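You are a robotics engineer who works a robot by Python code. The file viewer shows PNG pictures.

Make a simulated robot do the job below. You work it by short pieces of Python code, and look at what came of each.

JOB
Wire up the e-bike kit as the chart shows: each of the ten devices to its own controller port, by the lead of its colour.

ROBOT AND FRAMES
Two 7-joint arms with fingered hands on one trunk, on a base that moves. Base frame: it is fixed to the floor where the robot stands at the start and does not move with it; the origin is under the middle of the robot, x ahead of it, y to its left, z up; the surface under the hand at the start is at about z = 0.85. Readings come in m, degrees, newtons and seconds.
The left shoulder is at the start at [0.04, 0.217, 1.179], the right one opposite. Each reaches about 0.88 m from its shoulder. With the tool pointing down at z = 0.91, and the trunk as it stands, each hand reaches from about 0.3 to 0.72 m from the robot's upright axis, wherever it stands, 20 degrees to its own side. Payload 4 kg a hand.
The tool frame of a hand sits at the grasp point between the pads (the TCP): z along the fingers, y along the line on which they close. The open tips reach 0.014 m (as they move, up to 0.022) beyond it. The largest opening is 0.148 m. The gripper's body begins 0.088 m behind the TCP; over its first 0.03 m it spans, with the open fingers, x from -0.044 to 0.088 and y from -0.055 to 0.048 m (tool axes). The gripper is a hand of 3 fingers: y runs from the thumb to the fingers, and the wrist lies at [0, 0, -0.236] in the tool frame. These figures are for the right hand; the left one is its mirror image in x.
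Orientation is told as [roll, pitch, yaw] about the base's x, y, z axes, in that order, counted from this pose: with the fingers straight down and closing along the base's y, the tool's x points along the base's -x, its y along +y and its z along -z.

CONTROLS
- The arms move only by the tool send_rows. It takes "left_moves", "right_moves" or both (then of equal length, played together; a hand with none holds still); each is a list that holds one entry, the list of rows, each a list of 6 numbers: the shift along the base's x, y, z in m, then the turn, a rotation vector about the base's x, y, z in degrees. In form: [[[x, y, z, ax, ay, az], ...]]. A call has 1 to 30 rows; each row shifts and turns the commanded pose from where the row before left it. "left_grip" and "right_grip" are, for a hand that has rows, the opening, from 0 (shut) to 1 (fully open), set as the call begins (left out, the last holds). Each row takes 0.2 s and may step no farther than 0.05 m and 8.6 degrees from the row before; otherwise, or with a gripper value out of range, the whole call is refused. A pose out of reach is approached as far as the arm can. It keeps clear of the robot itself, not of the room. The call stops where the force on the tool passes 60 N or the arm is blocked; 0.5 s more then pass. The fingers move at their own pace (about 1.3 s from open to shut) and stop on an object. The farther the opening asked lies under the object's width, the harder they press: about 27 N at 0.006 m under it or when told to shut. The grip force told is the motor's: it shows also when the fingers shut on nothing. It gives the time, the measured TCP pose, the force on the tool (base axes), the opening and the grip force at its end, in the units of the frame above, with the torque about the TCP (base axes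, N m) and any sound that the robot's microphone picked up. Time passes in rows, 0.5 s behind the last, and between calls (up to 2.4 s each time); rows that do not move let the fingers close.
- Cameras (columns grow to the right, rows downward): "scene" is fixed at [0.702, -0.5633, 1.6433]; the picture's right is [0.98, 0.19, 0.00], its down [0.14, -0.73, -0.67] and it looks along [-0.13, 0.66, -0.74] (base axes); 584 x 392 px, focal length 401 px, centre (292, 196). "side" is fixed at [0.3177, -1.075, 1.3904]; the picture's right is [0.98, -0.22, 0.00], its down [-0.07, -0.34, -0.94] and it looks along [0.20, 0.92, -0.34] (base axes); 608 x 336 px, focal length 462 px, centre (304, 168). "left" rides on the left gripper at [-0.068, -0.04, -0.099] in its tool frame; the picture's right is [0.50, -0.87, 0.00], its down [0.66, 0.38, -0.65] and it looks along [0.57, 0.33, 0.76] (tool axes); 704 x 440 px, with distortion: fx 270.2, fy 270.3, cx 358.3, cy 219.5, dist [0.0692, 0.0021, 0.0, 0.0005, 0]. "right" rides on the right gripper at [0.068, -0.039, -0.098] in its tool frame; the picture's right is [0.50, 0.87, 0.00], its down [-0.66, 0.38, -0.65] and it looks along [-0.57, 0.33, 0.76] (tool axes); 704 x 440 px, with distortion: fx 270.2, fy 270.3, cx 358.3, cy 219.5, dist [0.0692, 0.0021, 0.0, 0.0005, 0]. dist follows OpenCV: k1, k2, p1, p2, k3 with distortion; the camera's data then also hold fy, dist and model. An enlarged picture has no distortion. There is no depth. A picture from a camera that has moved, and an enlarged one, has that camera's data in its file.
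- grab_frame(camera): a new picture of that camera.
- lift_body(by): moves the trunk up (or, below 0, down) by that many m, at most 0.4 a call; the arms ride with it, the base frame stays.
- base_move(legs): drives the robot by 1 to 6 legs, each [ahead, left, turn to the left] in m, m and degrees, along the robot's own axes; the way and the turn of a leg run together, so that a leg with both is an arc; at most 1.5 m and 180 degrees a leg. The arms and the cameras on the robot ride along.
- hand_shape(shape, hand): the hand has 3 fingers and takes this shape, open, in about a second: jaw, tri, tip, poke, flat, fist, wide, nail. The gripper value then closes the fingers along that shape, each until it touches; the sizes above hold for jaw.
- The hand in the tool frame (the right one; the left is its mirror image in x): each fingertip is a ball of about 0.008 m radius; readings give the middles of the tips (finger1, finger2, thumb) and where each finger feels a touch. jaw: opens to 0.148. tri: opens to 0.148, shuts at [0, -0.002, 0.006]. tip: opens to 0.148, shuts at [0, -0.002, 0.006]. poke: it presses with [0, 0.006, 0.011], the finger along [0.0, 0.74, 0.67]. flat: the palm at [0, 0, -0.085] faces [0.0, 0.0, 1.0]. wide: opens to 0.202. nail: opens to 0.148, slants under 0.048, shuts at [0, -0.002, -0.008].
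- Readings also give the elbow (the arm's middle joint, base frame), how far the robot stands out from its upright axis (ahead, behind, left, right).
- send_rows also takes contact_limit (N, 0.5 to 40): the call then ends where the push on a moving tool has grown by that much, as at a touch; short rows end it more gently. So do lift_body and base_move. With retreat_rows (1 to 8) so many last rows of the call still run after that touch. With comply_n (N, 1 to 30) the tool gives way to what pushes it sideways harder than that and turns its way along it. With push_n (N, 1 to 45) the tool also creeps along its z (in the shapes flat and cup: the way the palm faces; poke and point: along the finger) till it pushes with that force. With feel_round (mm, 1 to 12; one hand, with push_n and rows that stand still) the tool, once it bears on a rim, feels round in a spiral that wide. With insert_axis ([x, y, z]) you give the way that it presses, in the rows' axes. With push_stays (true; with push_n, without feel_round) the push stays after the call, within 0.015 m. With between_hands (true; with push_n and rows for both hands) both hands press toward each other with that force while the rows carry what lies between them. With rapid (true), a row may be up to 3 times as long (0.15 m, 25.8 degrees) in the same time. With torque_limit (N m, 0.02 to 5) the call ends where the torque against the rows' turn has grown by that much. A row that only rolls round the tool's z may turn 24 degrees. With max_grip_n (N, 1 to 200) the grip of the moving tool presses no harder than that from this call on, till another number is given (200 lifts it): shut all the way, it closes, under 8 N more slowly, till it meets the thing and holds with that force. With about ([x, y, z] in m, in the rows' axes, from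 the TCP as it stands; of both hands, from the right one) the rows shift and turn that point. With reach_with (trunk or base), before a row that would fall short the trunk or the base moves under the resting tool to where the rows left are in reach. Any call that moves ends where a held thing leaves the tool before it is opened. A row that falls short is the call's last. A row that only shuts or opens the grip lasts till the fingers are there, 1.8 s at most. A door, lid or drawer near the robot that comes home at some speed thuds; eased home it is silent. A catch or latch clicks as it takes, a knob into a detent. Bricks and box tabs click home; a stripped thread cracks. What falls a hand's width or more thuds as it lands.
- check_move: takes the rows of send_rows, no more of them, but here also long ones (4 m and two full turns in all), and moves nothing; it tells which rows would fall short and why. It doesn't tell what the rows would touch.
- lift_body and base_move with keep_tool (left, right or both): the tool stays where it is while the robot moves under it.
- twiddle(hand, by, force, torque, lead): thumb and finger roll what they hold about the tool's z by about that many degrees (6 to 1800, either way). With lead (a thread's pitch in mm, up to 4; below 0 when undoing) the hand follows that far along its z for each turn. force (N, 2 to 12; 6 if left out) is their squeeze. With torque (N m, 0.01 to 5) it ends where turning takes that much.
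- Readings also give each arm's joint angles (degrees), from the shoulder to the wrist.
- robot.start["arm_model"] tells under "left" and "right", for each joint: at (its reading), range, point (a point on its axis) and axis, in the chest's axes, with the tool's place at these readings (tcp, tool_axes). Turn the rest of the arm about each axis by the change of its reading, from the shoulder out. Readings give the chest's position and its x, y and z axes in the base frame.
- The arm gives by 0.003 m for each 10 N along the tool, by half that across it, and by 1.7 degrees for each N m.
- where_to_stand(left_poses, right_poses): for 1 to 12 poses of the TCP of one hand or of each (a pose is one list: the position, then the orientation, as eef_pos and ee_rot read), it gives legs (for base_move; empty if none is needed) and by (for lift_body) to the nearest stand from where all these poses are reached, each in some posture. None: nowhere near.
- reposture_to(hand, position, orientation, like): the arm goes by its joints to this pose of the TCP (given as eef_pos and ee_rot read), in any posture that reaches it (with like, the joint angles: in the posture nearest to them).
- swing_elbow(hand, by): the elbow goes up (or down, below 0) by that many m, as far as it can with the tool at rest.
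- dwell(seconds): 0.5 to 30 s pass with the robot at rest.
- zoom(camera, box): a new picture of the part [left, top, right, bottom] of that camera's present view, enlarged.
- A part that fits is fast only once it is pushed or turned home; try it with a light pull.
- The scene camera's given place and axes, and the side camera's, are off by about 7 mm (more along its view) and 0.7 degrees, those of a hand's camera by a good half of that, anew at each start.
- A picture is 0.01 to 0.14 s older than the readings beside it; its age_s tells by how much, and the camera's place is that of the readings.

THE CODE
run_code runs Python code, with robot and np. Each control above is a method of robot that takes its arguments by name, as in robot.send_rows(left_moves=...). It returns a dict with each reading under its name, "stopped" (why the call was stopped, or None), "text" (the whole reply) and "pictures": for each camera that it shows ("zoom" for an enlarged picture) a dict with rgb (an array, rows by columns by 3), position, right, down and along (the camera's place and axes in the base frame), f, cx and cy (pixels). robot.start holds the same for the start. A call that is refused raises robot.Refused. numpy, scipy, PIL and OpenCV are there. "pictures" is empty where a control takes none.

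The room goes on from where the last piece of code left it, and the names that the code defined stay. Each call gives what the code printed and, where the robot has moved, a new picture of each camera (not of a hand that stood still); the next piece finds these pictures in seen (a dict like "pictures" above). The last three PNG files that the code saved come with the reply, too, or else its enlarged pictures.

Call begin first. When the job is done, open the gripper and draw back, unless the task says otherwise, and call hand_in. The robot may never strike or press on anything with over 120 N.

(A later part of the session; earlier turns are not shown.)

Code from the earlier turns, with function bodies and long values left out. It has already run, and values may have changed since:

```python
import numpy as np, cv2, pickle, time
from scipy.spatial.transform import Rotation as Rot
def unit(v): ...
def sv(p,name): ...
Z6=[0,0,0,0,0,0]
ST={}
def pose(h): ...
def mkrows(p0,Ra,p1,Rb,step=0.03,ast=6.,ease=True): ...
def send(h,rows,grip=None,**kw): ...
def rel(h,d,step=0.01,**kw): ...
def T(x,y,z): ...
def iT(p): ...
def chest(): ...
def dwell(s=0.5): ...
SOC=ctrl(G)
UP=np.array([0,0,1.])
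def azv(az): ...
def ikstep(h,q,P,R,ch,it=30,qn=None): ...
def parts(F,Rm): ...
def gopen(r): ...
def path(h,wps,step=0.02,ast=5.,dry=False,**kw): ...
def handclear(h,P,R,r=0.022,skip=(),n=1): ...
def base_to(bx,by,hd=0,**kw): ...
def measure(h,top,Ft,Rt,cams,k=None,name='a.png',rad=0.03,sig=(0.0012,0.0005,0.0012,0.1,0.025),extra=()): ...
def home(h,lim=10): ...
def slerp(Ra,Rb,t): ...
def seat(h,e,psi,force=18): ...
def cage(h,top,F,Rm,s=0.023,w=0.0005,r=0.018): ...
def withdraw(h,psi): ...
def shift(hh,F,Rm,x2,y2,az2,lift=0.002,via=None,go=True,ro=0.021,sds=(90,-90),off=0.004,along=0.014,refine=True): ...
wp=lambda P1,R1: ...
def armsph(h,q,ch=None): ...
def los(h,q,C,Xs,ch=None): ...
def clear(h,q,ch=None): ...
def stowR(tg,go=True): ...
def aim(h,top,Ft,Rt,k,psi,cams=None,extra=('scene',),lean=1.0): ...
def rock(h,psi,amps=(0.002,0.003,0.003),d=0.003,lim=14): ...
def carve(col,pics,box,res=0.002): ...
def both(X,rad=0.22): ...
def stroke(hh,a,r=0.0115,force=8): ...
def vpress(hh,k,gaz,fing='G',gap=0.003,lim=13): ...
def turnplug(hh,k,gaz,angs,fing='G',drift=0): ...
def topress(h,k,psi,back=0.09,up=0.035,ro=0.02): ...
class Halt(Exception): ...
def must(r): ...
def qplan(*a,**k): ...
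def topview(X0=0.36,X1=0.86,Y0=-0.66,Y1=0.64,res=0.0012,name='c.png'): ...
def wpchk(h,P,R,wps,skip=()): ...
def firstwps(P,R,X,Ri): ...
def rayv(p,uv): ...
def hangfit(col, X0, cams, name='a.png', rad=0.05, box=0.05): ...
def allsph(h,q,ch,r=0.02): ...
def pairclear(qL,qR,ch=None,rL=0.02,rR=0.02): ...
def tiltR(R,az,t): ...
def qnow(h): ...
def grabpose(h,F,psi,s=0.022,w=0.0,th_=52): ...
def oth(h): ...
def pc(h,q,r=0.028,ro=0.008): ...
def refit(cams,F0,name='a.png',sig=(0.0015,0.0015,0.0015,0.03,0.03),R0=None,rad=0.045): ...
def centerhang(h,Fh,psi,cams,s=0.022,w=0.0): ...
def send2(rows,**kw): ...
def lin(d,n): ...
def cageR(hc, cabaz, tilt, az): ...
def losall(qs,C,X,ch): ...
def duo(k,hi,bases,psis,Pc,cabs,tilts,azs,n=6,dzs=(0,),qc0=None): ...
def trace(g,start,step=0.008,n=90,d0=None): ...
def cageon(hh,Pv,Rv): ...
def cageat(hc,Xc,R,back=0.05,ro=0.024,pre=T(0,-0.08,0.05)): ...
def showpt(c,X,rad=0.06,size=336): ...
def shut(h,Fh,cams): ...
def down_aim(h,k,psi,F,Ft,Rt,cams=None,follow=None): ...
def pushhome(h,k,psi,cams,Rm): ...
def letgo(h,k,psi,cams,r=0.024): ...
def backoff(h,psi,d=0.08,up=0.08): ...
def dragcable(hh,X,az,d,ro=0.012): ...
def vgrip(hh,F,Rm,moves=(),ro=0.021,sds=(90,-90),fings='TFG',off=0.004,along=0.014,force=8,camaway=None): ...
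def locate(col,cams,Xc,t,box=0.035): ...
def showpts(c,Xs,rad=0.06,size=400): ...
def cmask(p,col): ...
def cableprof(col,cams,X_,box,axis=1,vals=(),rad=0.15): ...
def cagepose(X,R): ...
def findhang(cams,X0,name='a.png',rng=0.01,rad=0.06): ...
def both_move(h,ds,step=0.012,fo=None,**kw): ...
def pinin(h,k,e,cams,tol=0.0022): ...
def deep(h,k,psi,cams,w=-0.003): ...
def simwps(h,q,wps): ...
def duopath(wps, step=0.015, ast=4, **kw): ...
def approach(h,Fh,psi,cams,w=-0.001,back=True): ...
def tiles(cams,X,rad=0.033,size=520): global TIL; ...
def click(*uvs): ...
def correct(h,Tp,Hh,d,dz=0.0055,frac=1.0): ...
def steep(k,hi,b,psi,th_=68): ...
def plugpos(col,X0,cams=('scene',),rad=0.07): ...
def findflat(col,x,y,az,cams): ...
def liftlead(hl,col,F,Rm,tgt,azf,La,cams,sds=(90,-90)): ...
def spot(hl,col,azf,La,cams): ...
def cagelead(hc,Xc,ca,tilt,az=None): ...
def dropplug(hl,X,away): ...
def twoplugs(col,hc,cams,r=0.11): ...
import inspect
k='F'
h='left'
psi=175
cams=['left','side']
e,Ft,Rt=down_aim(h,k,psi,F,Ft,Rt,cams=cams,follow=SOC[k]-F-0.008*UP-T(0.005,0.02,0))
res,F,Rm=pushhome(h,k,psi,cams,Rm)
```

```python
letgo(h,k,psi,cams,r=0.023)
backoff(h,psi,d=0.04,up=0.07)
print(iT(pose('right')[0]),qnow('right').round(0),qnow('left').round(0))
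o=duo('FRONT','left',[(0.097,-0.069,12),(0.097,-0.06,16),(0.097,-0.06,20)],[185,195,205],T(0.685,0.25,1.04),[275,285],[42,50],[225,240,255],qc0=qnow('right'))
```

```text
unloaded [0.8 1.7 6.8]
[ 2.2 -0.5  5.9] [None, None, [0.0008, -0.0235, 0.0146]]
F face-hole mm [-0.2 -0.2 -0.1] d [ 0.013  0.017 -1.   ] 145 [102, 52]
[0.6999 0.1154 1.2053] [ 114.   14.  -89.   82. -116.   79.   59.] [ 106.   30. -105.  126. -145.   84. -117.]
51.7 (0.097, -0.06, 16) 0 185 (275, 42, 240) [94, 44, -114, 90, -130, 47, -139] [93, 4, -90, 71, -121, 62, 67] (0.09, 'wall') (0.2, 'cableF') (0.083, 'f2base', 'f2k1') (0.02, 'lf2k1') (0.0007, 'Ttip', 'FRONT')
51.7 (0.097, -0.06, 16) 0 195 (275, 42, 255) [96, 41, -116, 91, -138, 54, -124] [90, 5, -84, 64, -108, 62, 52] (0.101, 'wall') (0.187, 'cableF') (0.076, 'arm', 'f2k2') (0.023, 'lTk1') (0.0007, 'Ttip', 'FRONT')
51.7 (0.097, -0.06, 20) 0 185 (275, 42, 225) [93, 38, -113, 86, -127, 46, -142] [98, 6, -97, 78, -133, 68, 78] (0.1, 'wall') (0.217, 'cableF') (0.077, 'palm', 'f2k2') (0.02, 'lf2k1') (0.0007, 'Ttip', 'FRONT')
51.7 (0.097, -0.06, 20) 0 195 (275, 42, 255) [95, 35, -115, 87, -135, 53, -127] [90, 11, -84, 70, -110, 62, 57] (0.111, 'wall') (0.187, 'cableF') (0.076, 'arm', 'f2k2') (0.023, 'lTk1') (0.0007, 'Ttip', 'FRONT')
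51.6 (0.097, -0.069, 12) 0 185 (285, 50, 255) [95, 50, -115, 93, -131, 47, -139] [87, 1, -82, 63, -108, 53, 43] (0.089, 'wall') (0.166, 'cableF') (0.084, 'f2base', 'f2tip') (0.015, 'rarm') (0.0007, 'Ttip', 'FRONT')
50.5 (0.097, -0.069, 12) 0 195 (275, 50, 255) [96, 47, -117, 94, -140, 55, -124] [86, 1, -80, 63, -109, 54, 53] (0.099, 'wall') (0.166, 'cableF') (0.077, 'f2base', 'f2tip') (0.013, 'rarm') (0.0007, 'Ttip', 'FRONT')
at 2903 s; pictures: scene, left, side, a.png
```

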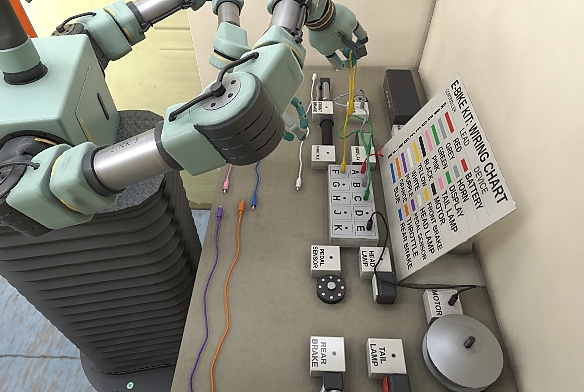

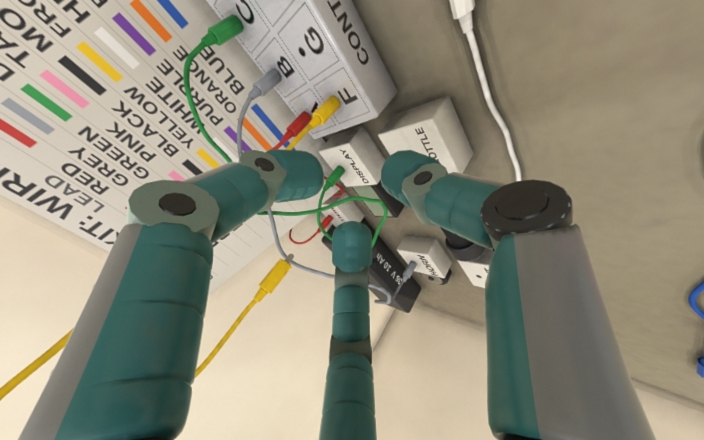

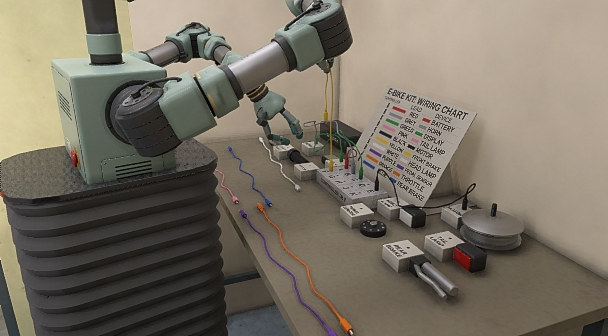

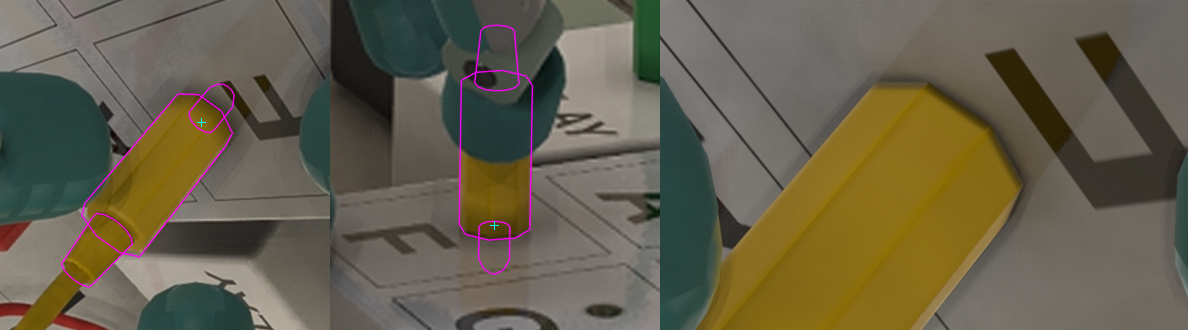

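```python
k='FRONT'
for Pc in (T(0.685,0.28,1.04),T(0.69,0.27,1.03)):
    o=duo('FRONT','left',[(0.097,-0.069,12),(0.097,-0.06,17)],[180,190],Pc,[275,285],[42,50],[240,255],qc0=qnow('right'),n=4); print()
for psi in (180,190): print(psi,steep(k,'left',(0.097,-0.069,12),psi),steep(k,'left',(0.097,-0.06,17),psi))
```

```text
49.3 (0.097, -0.06, 17) 0 190 (275, 50, 255) [95, 41, -115, 90, -134, 50, -132] [86, 5, -81, 66, -112, 54, 58] (0.097, 'wall') (0.166, 'cableF') (0.062, 'f2base', 'f2tip') (0.016, 'rarm') (0.0007, 'Ttip', 'FRONT')
49.0 (0.097, -0.06, 17) 0 180 (275, 42, 255) [93, 43, -112, 87, -123, 43, -149] [90, 1, -83, 57, -108, 62, 51] (0.089, 'wall') (0.19, 'cableF') (0.069, 'f2base', 'f2tip') (0.02, 'lf2k1') (0.0007, 'Ttip', 'FRONT')
45.5 (0.097, -0.069, 12) 0 180 (275, 50, 240) [94, 51, -113, 91, -125, 44, -148] [90, -3, -88, 64, -126, 53, 70] (0.085, 'wall') (0.184, 'cableF') (0.069, 'f2base', 'f2k1') (0.02, 'lf2k1') (0.0007, 'Ttip', 'FRONT')
43.4 (0.097, -0.069, 12) 0 190 (275, 50, 255) [96, 49, -116, 94, -136, 51, -131] [86, -3, -80, 55, -108, 54, 49] (0.093, 'wall') (0.166, 'cableF') (0.062, 'f2base', 'f2tip') (0.014, 'rarm') (0.0007, 'Ttip', 'FRONT')

49.9 (0.097, -0.06, 17) 0 190 (275, 42, 255) [95, 41, -115, 90, -134, 50, -132] [89, 2, -84, 59, -108, 62, 51] (0.097, 'wall') (0.178, 'cableF') (0.064, 'f2l1', 'f2tip') (0.021, 'lf2k1') (0.0007, 'Ttip', 'FRONT')
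49.3 (0.097, -0.06, 17) 0 180 (275, 50, 255) [93, 43, -112, 87, -123, 43, -149] [85, 7, -81, 67, -112, 53, 57] (0.089, 'wall') (0.155, 'cableF') (0.07, 'f2k2', 'f1tip') (0.01, 'rarm') (0.0007, 'Ttip', 'FRONT')
47.1 (0.097, -0.069, 12) 0 180 (275, 50, 240) [94, 51, -113, 91, -125, 44, -148] [89, -2, -88, 65, -126, 52, 70] (0.085, 'wall') (0.172, 'cableF') (0.069, 'f2base', 'f2k1') (0.02, 'lf2k1') (0.0007, 'Ttip', 'FRONT')
45.6 (0.097, -0.069, 12) 0 190 (285, 50, 255) [96, 49, -116, 94, -136, 51, -131] [86, -2, -81, 56, -106, 52, 39] (0.093, 'wall') (0.155, 'cableF') (0.064, 'f2l1', 'f2tip') (0.011, 'rarm') (0.0007, 'Ttip', 'FRONT')

180 ([99, 42, -118, 77, -102, 58, -171], 1, (0.119, 'wall')) ([98, 34, -118, 72, -98, 57, -171], 1, (0.126, 'wall'))
190 ([101, 40, -122, 79, -105, 58, -156], 15, (0.126, 'wall')) ([100, 32, -121, 74, -102, 57, -159], 13, (0.134, 'wall'))
at 2903 s; pictures: none, as the robot has not moved
```

```python
psi=190
X0=T(0.66,0.29,0.94); Pg,Rg=grabpose('left',X0,psi); P0=Pg+0.12*azv(psi)+0.05*UP
must(path('left',[(T(0.56,0.2,1.02),Rg),(P0,Rg)],step=0.02))
r=base_to(0.097,-0.06,17,keep_tool='both'); print(r['stopped'] if isinstance(r,dict) else r)
for hh in ('left','right'): print(hh,iT(pose(hh)[0]),qnow(hh).round(0),clear(hh,qnow(hh)))
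Rh2=cageR('right',275,44,250)
print(simwps('right',qnow('right'),[(T(0.665,0.19,1.17),Rh2),(T(0.645,0.244,1.116),Rh2)]))
```

```text
sim [ 111.   56. -113.  136. -149.   85. -119.] 0.0 8 (0.074, 'wall')
base [ 0.1016 -0.0605 17.1   ]
None
left [0.5309 0.2638 1.0139] [ 109.   48. -109.  133. -148.   85. -119.] (0.076, 'wall')
right [0.7007 0.1148 1.2069] [ 115.   22.  -90.   89. -118.   80.   61.] (0.315, 'table')
([array([ 104.,   17.,  -82.,   83., -110.,   71.,   62.]), array([  99.,   10.,  -85.,   81., -116.,   66.,   70.])], np.float64(0.0), 33, (0.257, 'cableE'))
at 2909 s; pictures: scene, left, side
```

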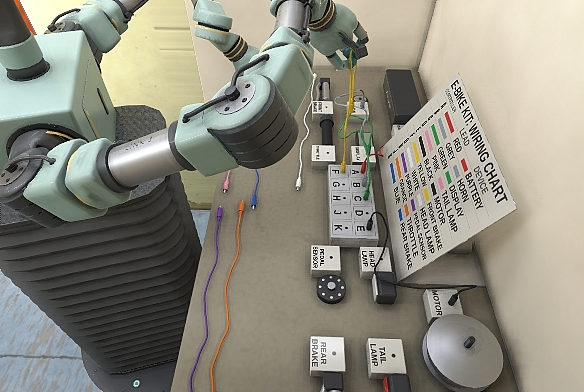

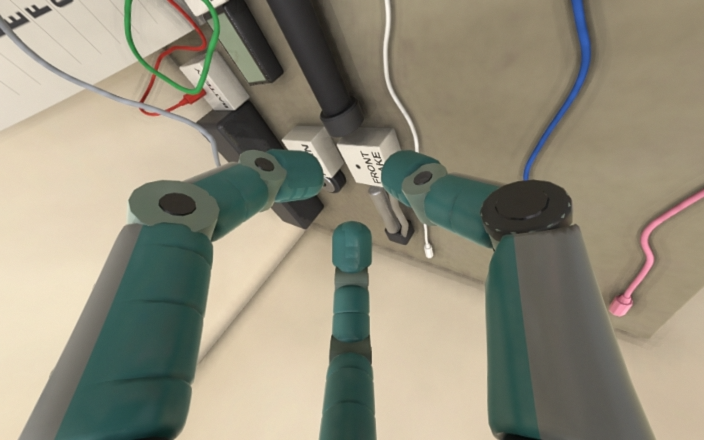

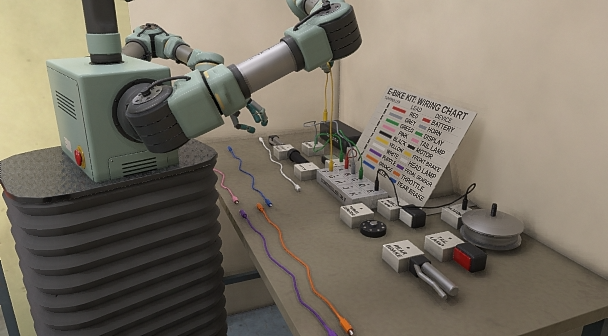

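```python
must(path('right',[(T(0.655,0.14,1.195),pose('right')[1]),(T(0.648,0.20,1.165),Rh2),(T(0.648,0.244,1.116),Rh2)],step=0.008,contact_limit=2.5)); dwell(2)
X0=pose('right')[0]+T(0.01,0.046,-0.176)
sv(np.hstack([showpts(c,[X0],0.1,380) for c in ('side','left','right')]),'b.png')
```

```text
sim [  99.   10.  -85.   81. -115.   66.   69.] 0.0 33 (0.257, 'cableE')
at 2921 s; pictures: scene, right, side, b.png
```

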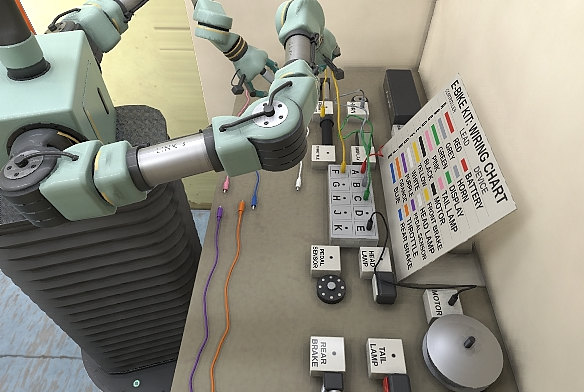

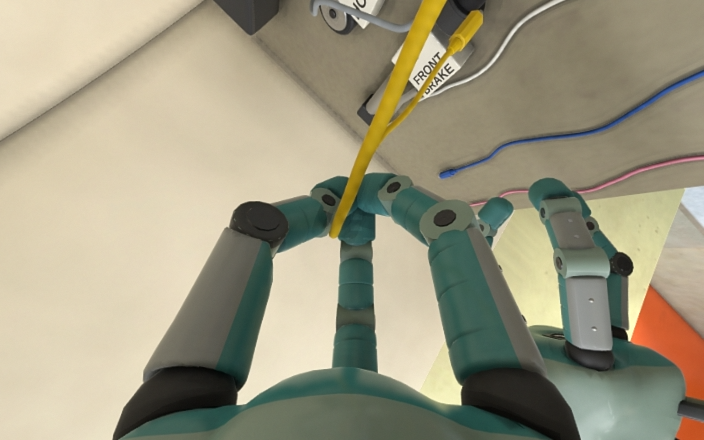

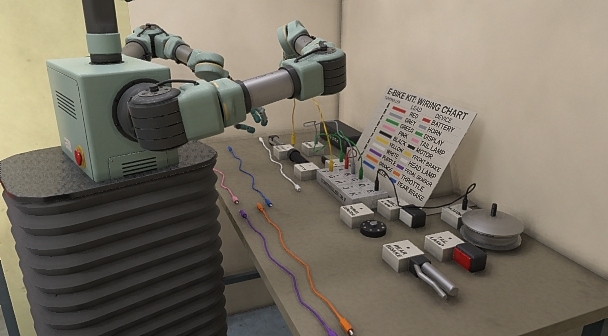

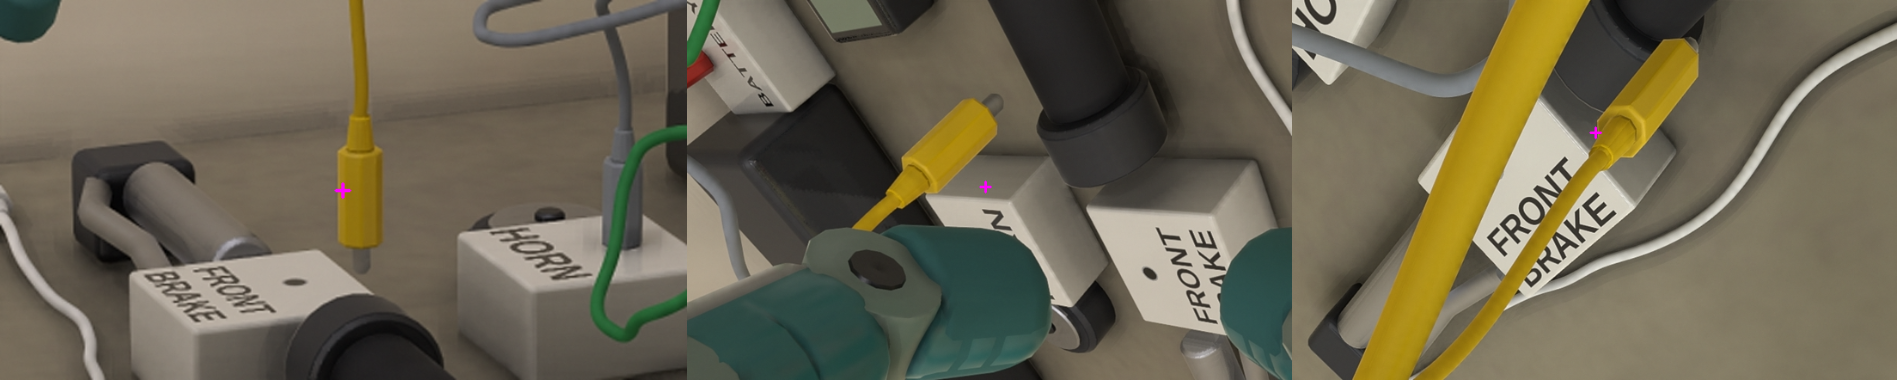

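```python
cams=['left','side','right']
Fh,Rh=hangfit('yellow',T(0.652,0.262,0.935),cams,box=0.035)
Pg,Rg=grabpose(h,Fh,psi); q,e_=ikstep(h,qnow(h),Pg,Rg,chest()); print(q.round(0),e_,pc(h,q),handclear(h,Pg,Rg,0.028))
```

```text
carve 1539 [0.6564 0.2742 0.9278]
hang face [0.6574 0.2748 0.9291] d [-0.009 -0.005 -1.   ] 259 [129, 130, 32]
[  97.   37. -109.  106. -146.   70. -123.] 2.699232012325937e-05 (0.032, 'arm', 'f2k2') (0.0366, 'Ttip', 'throttle')
at 2921 s; pictures: a.png
```

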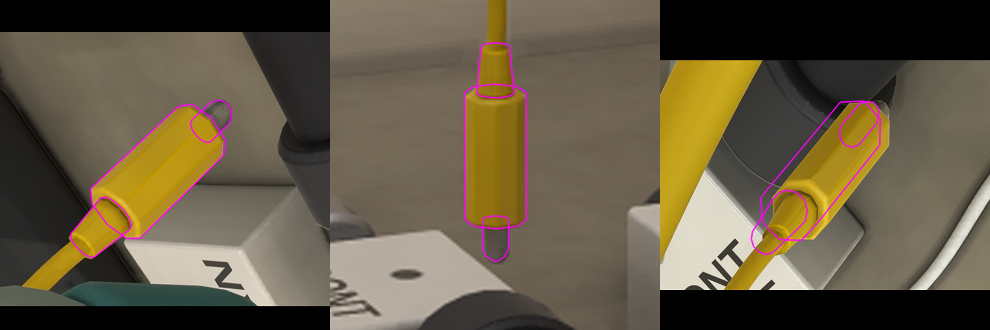

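```python
cams=['left','side']
Fh=approach(h,Fh,psi,cams,w=-0.0015)
```

```text
pair (0.032, 'arm', 'f2k2') (0.0366, 'Ttip', 'throttle')
sim [  99.   39. -111.  113. -150.   73. -119.] 0.0 12 (0.096, 'wall')
face [0.6574 0.2745 0.9291] d [-0.007 -0.012 -1.   ] 217 [130, 100]
e [ 5.6  1.4 -1.1]
face [0.6576 0.2748 0.929 ] d [-0.002 -0.009 -1.   ] 209 [129, 95]
e [ 1.3  1.1 -0.4]
face [0.6572 0.2738 0.9292] d [-0.007 -0.01  -1.   ] 210 [117, 96]
e [-1.9 -1.2  0.9]
at 2934 s; pictures: scene, left, side, a.png
```

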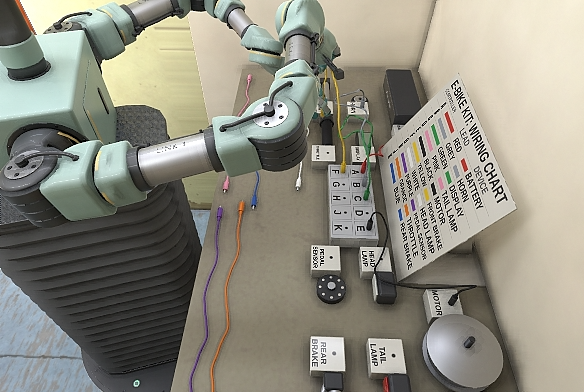

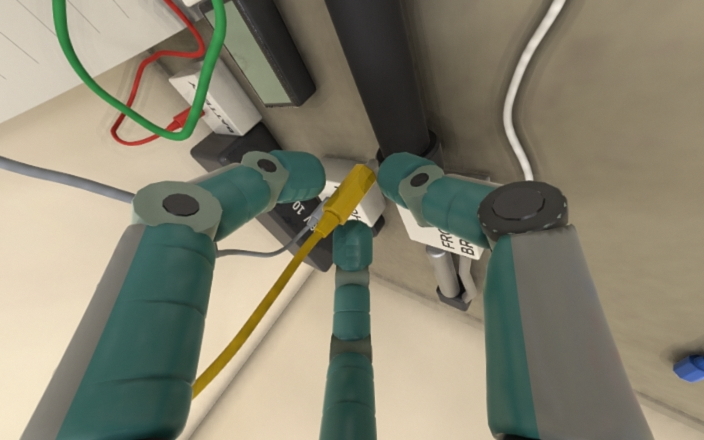

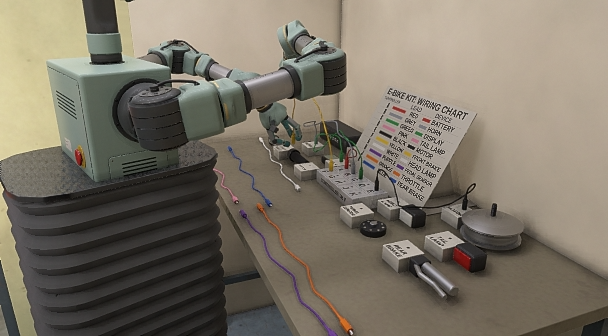

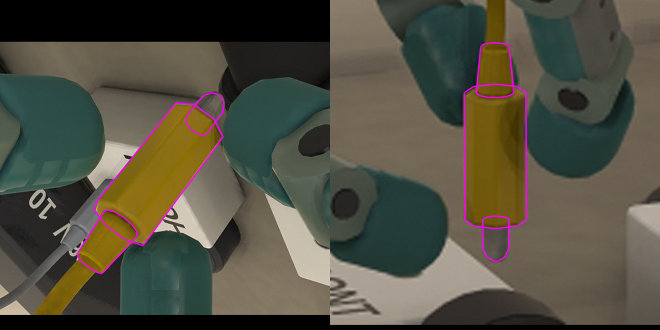

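```python
must(rel(h,T(-0.001,-0.0008,0.0005),step=0.004))
F,Ft,Rt=shut(h,Fh,cams)
```

```text
2936.4 gf 14.1 gap 0.0127 [[-0.0113, 0.0045, 0.005], [0.0122, 0.0052, 0.005], [-0.0003, -0.0096, 0.0038]] [[-0.0055, 0.0043, 0.0035], [0.0077, 0.0044, 0.0045], [0.0007, -0.0047, 0.0064]]
face [0.6583 0.2767 0.9287] d [ 0.092  0.017 -0.996] 89 [41, 38]
pinch-plug [ 0.3 -2.3 21.7]
at 2936 s; pictures: scene, left, side, b.png
```

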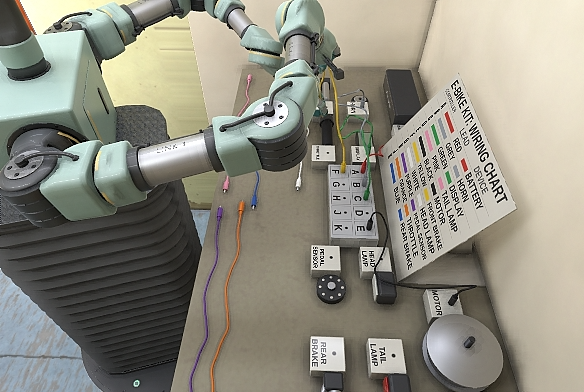

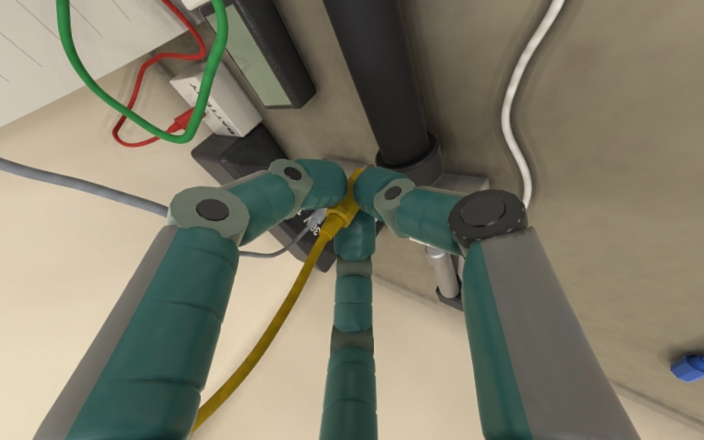

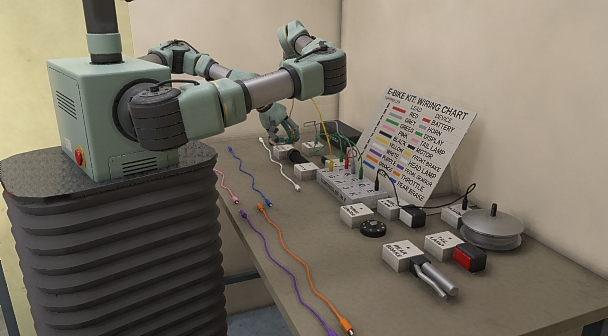

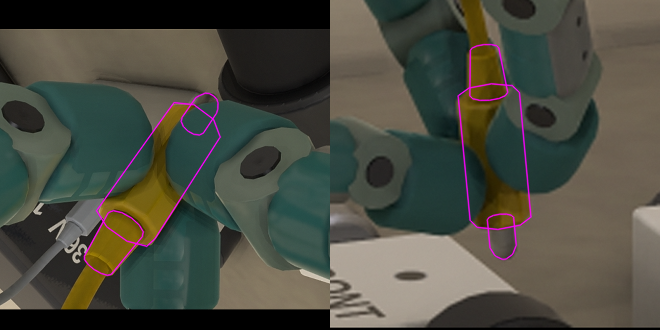

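```python
PL,RL=pose('left'); Rh3=cageR('right',275,46,255)
w1={'left':(PL+T(0.665,0.33,0.93)-F,RL),'right':(T(0.682,0.265,1.09),Rh3)}
w2={'left':(PL+T(0.673,0.3745,0.922)-F,RL),'right':(T(0.69,0.285,1.05),Rh3)}
duopath([w1,w2],step=0.008,contact_limit=3); dwell()
F=pose('left')[0]+pose('left')[1]@Ft; print(iT(F),pc('left',qnow('left')))
e,Ft,Rt=down_aim(h,k,psi,F,Ft,Rt,cams=cams,follow=-0.015*UP)
```

```text
[0.6737 0.3759 0.9214] (0.043, 'f2l1', 'f2tip')
2942.9 d [ 0.131  0.028 -0.991] x [-2.8 -0.7  1.6  2.2 -0.3] score 46 [39, 31] | theta 60 pinch [-18.9   0.5  -1.2] | tip-hole [  75.6    3.3 -916.8] [None, None]
  >> left hand out of reach, approached as far as the arm can: row 14 (row 14: joint 7 at its end (1 is at the shoulder); short by 0.005 m and 0.0 degrees)
  >> left hand out of reach, approached as far as the arm can: row 1 (row 1: joint 7 at its end (1 is at the shoulder); short by 0.005 m and 0.0 degrees)
  >> left hand out of reach, approached as far as the arm can: row 1 (row 1: joint 7 at its end (1 is at the shoulder); short by 0.005 m and 0.0 degrees)
  >> left hand out of reach, approached as far as the arm can: row 1 (row 1: joint 7 at its end (1 is at the shoulder); short by 0.004 m and 0.0 degrees)
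2955.6 d [ 0.047  0.036 -0.998] x [ 0.6  0.  -3.2 -3.1 -1.6] score 78 [38, 58] | theta 57 pinch [-18.3   0.7   4.5] | tip-hole [  39.9   17.  -614.3] [None, None]
STOPPED: stopped in row 2 (left hand): the held thing left the tool; the commanded pose is now the measured one
  >> left hand out of reach, approached as far as the arm can: row 1 (row 1: joint 7 at its end (1 is at the shoulder); short by 0.004 m and 0.0 degrees)
  >> heard: thud
2958.9 d [ 0.003  0.011 -1.   ] x [-0.6  0.  -1.5 -2.7 -0.4] score 27 [21, 8] | theta 54 pinch [-16.5  -0.1   4.4] | tip-hole [  16.     9.3 -615.5] [None, None]
e [-12.8  -7.4 491.5]
at 2959 s; pictures: scene, right, left, side, a.png
```

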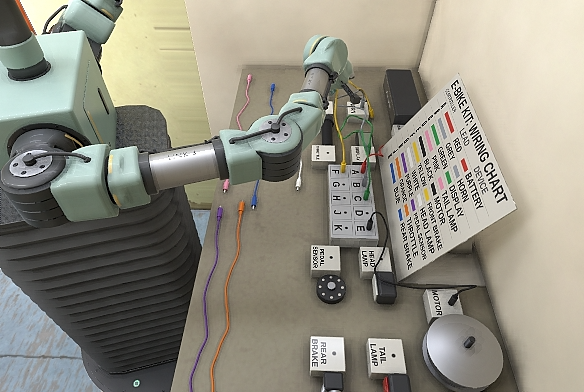

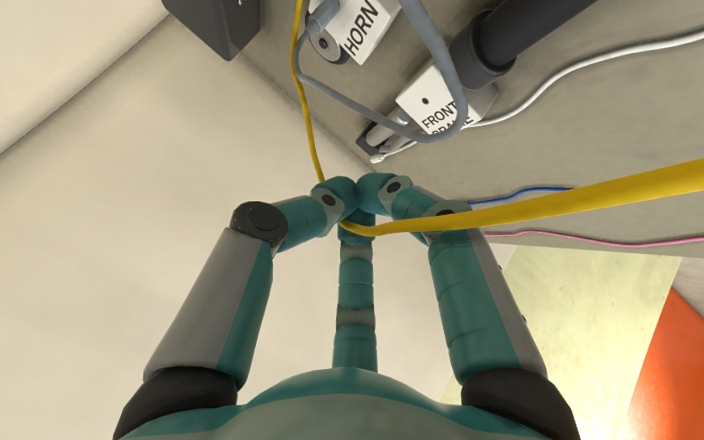

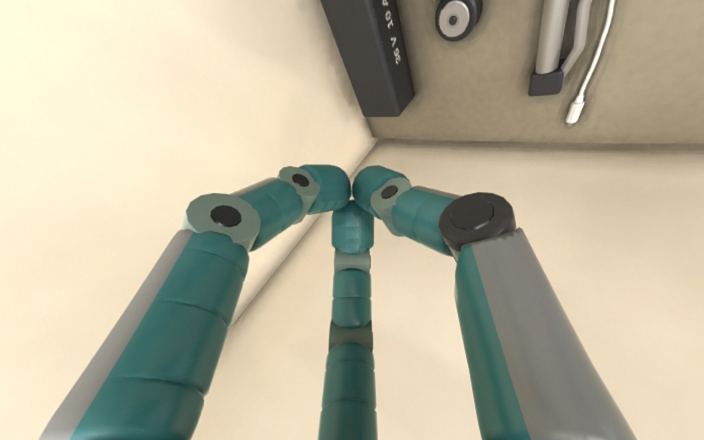

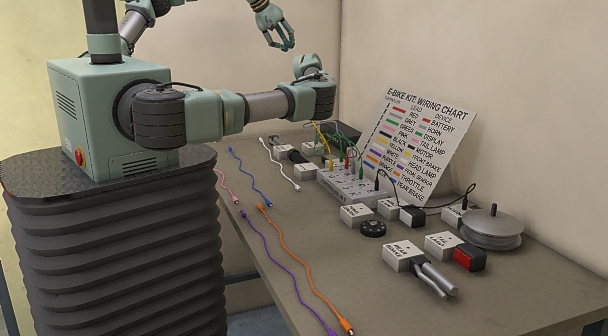

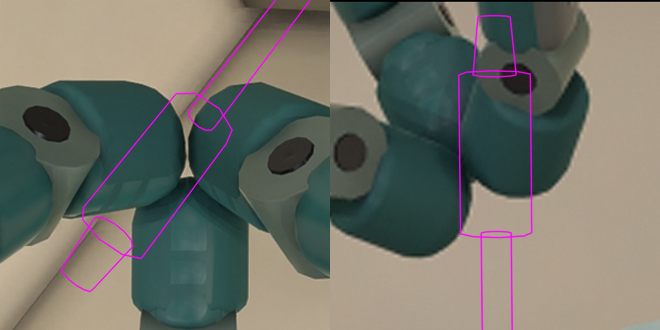

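```python
import types,dis
used={}
def names(co):
    s=set(i.argval for i in dis.get_instructions(co) if i.opname=='LOAD_GLOBAL')
    for c in co.co_consts:
        if isinstance(c,types.CodeType): s|=names(c)
    return s
G_=globals()
for n_,f_ in list(G_.items()):
    if isinstance(f_,types.FunctionType) and f_.__globals__ is G_:
        for g_ in names(f_.__code__):
            if g_ in G_ and not isinstance(G_[g_],(types.FunctionType,types.ModuleType,type)): used.setdefault(g_,[]).append(n_)
for g_,v_ in used.items(): print(g_,str(G_[g_])[:60].replace('\n',' '),v_[:5])
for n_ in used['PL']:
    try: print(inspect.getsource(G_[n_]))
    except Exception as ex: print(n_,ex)
for hh in ('left','right'): print(hh,iT(pose(hh)[0]),qnow(hh).round(0),clear(hh,qnow(hh)))
sv(np.hstack([showpt('side',T(0.73,0.2,0.95),0.2,600),showpt('scene',T(0.73,0.2,0.95),0.2,600)]),'a.png')
```

```text
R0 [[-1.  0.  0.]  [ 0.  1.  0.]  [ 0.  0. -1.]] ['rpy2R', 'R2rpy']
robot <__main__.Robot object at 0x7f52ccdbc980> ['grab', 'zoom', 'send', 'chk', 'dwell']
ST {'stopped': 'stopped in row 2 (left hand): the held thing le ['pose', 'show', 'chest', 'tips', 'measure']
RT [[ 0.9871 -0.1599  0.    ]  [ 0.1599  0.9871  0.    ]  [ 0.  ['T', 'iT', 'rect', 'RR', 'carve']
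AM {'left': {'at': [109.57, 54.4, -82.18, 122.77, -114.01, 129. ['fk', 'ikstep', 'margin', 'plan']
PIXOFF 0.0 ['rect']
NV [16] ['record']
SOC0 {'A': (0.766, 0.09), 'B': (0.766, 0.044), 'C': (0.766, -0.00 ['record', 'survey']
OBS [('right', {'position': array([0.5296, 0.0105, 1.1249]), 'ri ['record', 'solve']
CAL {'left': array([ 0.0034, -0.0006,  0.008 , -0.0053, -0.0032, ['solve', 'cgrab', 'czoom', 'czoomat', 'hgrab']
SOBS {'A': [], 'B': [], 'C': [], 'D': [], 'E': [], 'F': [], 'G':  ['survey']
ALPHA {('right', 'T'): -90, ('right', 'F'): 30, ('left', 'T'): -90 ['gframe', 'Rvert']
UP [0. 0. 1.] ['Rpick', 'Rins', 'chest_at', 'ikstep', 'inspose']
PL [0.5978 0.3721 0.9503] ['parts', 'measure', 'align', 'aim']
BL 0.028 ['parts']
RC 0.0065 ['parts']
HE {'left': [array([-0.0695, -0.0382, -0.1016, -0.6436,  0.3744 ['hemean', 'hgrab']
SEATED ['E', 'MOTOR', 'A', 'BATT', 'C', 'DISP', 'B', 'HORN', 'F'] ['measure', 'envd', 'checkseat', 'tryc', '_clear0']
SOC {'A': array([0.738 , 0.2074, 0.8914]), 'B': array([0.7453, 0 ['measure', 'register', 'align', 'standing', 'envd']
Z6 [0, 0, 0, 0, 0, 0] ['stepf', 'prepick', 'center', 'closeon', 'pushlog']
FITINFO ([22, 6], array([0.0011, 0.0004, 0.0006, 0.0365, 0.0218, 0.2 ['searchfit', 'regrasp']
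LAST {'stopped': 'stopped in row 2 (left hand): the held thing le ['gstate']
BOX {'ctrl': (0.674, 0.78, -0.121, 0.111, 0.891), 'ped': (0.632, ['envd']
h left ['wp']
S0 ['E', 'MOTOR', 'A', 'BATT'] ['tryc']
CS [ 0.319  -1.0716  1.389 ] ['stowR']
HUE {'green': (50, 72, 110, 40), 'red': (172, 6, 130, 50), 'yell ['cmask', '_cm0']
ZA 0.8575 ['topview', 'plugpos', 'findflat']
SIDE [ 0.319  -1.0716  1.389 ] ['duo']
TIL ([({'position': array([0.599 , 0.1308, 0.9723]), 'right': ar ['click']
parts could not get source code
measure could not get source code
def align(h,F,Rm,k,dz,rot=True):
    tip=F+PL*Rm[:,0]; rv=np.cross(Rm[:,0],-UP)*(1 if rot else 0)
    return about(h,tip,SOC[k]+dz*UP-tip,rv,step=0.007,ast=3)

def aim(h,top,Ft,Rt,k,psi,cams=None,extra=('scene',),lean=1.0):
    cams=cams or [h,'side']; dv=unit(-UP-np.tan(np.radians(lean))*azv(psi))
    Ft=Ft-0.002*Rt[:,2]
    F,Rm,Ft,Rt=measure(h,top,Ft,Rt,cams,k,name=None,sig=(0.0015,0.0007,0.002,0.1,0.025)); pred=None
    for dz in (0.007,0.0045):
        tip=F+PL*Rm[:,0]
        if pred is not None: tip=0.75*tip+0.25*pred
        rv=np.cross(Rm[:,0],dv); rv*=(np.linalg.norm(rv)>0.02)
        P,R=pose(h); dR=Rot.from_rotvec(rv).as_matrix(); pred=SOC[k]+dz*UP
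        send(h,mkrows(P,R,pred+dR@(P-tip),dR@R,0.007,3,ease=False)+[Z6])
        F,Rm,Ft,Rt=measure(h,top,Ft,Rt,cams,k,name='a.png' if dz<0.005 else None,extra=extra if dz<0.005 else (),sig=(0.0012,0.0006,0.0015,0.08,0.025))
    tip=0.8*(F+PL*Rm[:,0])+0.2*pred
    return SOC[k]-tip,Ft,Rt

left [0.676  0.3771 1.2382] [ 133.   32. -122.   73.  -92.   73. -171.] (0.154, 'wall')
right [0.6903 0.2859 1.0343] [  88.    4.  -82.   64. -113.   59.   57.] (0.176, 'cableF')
at 2959 s; pictures: a.png
```

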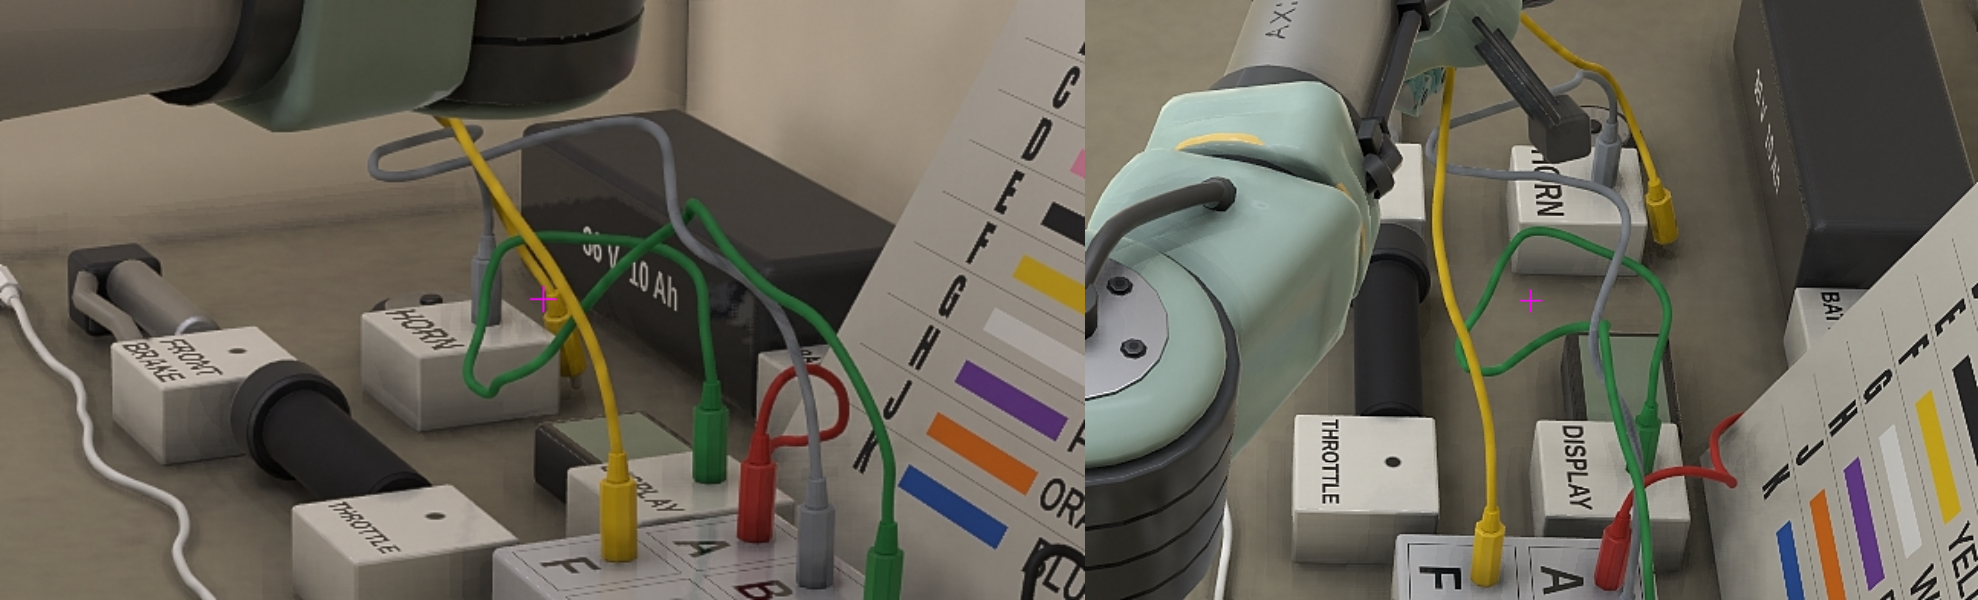

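```python
import linecache,re
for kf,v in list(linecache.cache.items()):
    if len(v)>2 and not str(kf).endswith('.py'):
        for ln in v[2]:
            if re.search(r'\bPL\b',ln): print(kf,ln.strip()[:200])
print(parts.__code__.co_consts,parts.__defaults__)
for i in dis.get_instructions(parts):
    if i.opname in('LOAD_GLOBAL','LOAD_CONST','BINARY_OP','BINARY_ADD','BINARY_SUBTRACT'): print(i.argrepr,end=' ')
```

```text
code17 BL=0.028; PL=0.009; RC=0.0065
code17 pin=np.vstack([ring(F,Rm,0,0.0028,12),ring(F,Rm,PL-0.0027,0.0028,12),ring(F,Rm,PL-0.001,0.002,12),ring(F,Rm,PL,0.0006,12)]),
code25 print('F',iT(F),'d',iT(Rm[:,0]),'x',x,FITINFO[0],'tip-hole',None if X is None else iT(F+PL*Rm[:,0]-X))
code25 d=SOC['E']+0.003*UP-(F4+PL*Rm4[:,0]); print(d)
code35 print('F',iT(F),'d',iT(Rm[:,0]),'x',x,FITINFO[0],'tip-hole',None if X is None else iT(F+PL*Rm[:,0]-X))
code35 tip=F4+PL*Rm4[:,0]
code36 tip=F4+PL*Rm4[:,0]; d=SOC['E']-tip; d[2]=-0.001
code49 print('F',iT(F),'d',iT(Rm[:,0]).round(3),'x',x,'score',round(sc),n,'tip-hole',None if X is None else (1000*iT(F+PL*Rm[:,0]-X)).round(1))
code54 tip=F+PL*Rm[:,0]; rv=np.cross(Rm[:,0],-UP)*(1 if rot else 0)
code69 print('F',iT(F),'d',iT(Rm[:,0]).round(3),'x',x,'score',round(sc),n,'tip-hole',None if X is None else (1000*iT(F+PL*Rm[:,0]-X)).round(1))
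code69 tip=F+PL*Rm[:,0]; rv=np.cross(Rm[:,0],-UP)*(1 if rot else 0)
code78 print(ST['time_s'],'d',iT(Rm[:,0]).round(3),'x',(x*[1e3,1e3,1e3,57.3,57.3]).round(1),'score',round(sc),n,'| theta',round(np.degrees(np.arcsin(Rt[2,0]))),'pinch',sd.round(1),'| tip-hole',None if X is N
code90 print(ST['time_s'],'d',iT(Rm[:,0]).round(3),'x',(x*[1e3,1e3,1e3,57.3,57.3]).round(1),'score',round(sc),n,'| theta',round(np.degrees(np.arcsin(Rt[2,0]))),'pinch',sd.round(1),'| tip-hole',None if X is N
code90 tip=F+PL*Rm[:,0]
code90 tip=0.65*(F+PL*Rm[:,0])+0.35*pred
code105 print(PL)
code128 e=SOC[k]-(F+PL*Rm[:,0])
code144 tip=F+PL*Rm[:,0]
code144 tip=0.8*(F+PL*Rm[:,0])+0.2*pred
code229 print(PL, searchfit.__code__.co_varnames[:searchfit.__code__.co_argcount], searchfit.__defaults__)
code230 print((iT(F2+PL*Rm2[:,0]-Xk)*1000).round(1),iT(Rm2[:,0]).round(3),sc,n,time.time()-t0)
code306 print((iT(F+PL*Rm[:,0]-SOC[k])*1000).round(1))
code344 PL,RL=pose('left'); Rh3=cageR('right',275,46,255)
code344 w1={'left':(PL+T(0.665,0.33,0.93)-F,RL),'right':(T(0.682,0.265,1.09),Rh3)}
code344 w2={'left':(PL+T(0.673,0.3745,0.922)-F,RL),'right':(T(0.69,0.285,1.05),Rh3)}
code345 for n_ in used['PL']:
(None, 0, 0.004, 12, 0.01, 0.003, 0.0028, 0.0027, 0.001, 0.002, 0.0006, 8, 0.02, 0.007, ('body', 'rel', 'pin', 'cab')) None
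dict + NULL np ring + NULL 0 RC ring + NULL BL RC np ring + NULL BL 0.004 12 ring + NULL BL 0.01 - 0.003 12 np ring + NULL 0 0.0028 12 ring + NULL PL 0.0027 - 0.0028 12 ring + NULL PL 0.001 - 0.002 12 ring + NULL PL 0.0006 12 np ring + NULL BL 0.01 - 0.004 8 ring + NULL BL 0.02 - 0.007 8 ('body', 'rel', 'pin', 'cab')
at 2959 s; pictures: none, as the robot has not moved
```

```python
PL=0.009
_CONST={n_:np.array(G_[n_]).copy() for n_ in ('PL','BL','RC','UP','Z6','ZA','R0','RT','CS','SIDE','PIXOFF')}
def guard():
    for n_,v_ in _CONST.items(): assert np.shape(G_[n_])==v_.shape and np.allclose(G_[n_],v_),'constant changed: '+n_
_send0=send; _send20=send2
def send(h,rows,grip=None,**kw):
    guard(); return _send0(h,rows,grip=grip,**kw)
def send2(rows,**kw):
    guard(); return _send20(rows,**kw)
def aim(h,top,Ft,Rt,k,psi,cams=None,extra=('scene',),lean=1.0):
    cams=cams or [h,'side']; dv=unit(-UP-np.tan(np.radians(lean))*azv(psi))
    Ft=Ft-0.002*Rt[:,2]
    F,Rm,Ft,Rt=measure(h,top,Ft,Rt,cams,k,name=None,sig=(0.0015,0.0007,0.002,0.1,0.025)); pred=None
    for dz in (0.007,0.0045):
        tip=F+PL*Rm[:,0]
        if pred is not None: tip=0.75*tip+0.25*pred
        rv=np.cross(Rm[:,0],dv); rv*=(np.linalg.norm(rv)>0.02)
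        P,R=pose(h); dR=Rot.from_rotvec(rv).as_matrix(); pred=SOC[k]+dz*UP
        if np.linalg.norm(pred-tip)>0.022 or np.linalg.norm(rv)>0.4: print('aim: correction too large',iT(pred-tip),rv); raise Halt()
        must(send(h,mkrows(P,R,pred+dR@(P-tip),dR@R,0.007,3,ease=False)+[Z6]))
        F,Rm,Ft,Rt=measure(h,top,Ft,Rt,cams,k,name='a.png' if dz<0.005 else None,extra=extra if dz<0.005 else (),sig=(0.0012,0.0006,0.0015,0.08,0.025))
    tip=0.8*(F+PL*Rm[:,0])+0.2*pred
    return SOC[k]-tip,Ft,Rt
send('left',[Z6],grip=gopen(0.035))
Pv,Rv=grabpose('left',T(0.66,0.44,1.03),190,th_=45)
q,e_=ikstep('left',qnow('left'),Pv,Rv,chest(),80); print(q.round(0),e_,clear('left',q),pc('left',q,0.035,0.008))
print(simwps('left',qnow('left'),[(T(0.64,0.42,1.2),Rv),(Pv,Rv)]))
```

```text
[ 118.   49. -127.   95. -120.   45. -140.] 2.8401050646032122e-05 (0.073, 'wall') (0.074, 'cam', 'f2k2')
([array([ 132.,   46., -123.,   90., -104.,   61., -158.]), array([ 116.,   50., -124.,   95., -121.,   47., -142.])], np.float64(0.0001), 8, (0.07, 'wall'))
at 2960 s; pictures: scene, left, side
```

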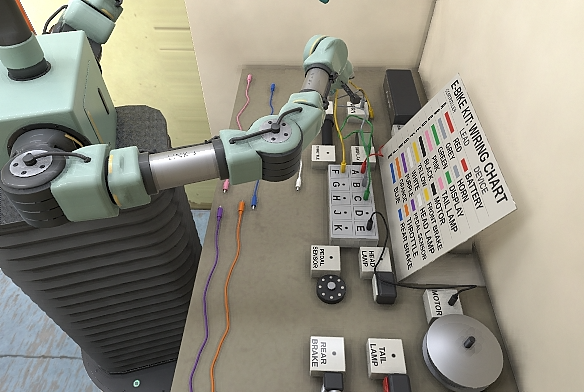

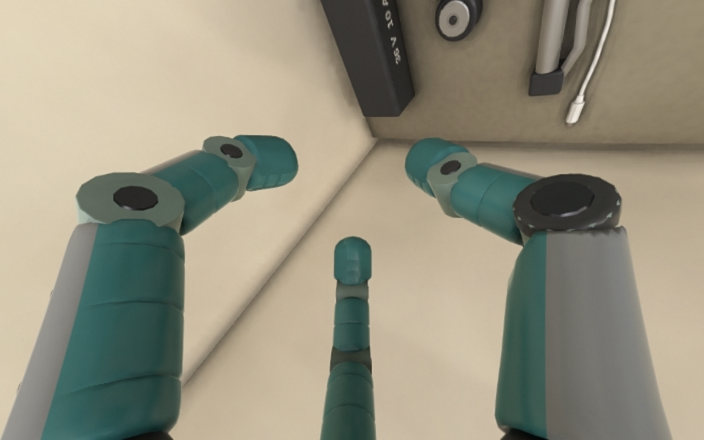

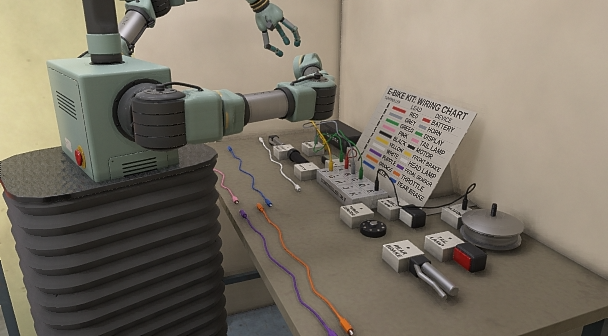

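```python
Pv,Rv=grabpose('left',T(0.60,0.39,0.99),185,th_=48)
q,e_=ikstep('left',qnow('left'),Pv,Rv,chest(),80); print(q.round(0),e_,clear('left',q),pc('left',q,0.035,0.008))
must(path('left',[(T(0.61,0.39,1.2),Rv),(Pv,Rv)],step=0.02,contact_limit=5)); dwell()
Xv=T(0.76,0.35,0.96)
sv(np.hstack([showpt(c,Xv,0.13,520) for c in ('left','right','scene')]),'a.png')
```

```text
[ 119.   54. -130.  111. -130.   48. -132.] 8.828141463269683e-05 (0.059, 'wall') (0.062, 'f2k2', 'f2k2')
sim [ 116.   56. -125.  111. -131.   51. -135.] 0.0002 6 (0.053, 'wall')
at 2972 s; pictures: scene, left, side
```

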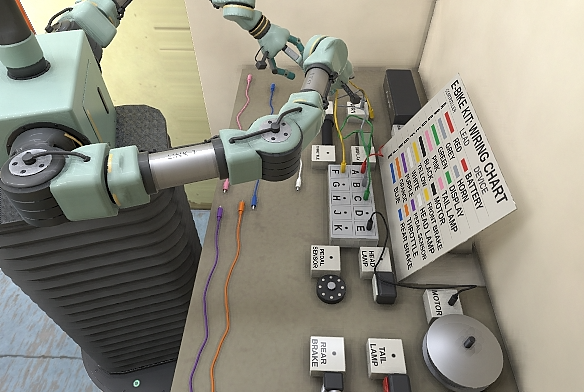

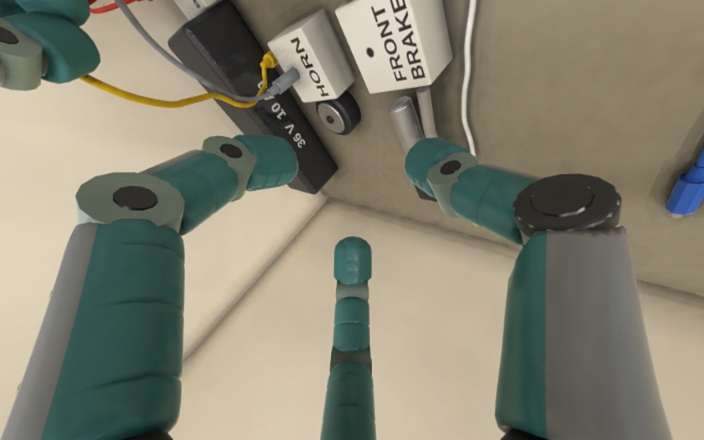

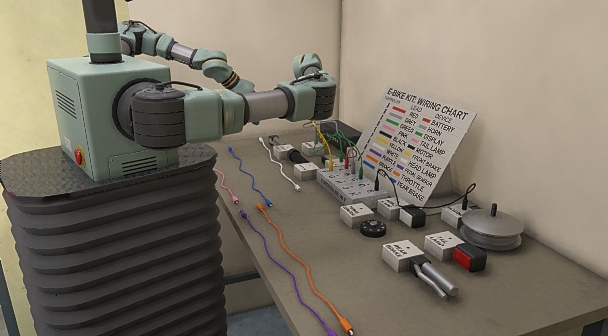

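```python
print(ST['stopped'],ST['text'][:300]); print(iT(pose('left')[0]),iT(Pv))
Xv=T(0.76,0.35,0.96)
sv(np.hstack([showpt(c,Xv,0.13,520) for c in ('left','right','scene')]),'b.png')
```

```text
None time_s: 2971.6
left_eef_pos: [0.5199, 0.4784, 1.0123]
left_ee_rot: [42.2, 0.0, -75.8]
left_force: [0.6, 1.0, -0.1]
left_mean force: [-0.12, -0.05, 0.28]
left_torque: [0.0, -0.04, 0.02]
left_finger_gap: 0.0525
left_gripper_force: 0.0
left_shape: jaw
left_fingertips: [[-0.0296, 0.0166, 0.0062], [0.029
[0.5897 0.3891 1.0123] [0.59   0.3891 1.011 ]
at 2972 s; pictures: none, as the robot has not moved
```

```python
import os,time
print(sv,showpt,os.getcwd(),[(f,os.path.getsize(f),time.time()-os.path.getmtime(f)) for f in os.listdir('.') if f.endswith('.png')])
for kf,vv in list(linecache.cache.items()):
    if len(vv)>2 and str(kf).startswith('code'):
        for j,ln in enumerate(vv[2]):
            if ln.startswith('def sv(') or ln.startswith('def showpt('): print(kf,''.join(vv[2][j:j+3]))
im=showpt('left',Xv,0.13,520); print(im.shape,im.dtype)
sv(im,'c.png')
```

```text
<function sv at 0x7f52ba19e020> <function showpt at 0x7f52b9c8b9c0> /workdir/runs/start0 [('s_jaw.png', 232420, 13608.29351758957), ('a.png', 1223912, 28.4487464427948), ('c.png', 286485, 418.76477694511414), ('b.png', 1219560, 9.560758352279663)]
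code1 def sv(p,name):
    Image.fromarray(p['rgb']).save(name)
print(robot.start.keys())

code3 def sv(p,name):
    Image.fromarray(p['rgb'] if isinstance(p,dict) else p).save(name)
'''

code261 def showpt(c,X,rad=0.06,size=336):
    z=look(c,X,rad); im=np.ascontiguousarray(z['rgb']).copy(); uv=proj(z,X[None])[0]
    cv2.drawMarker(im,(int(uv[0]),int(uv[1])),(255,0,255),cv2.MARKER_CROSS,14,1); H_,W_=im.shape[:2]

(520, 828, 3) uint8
at 2972 s; pictures: c.png
```

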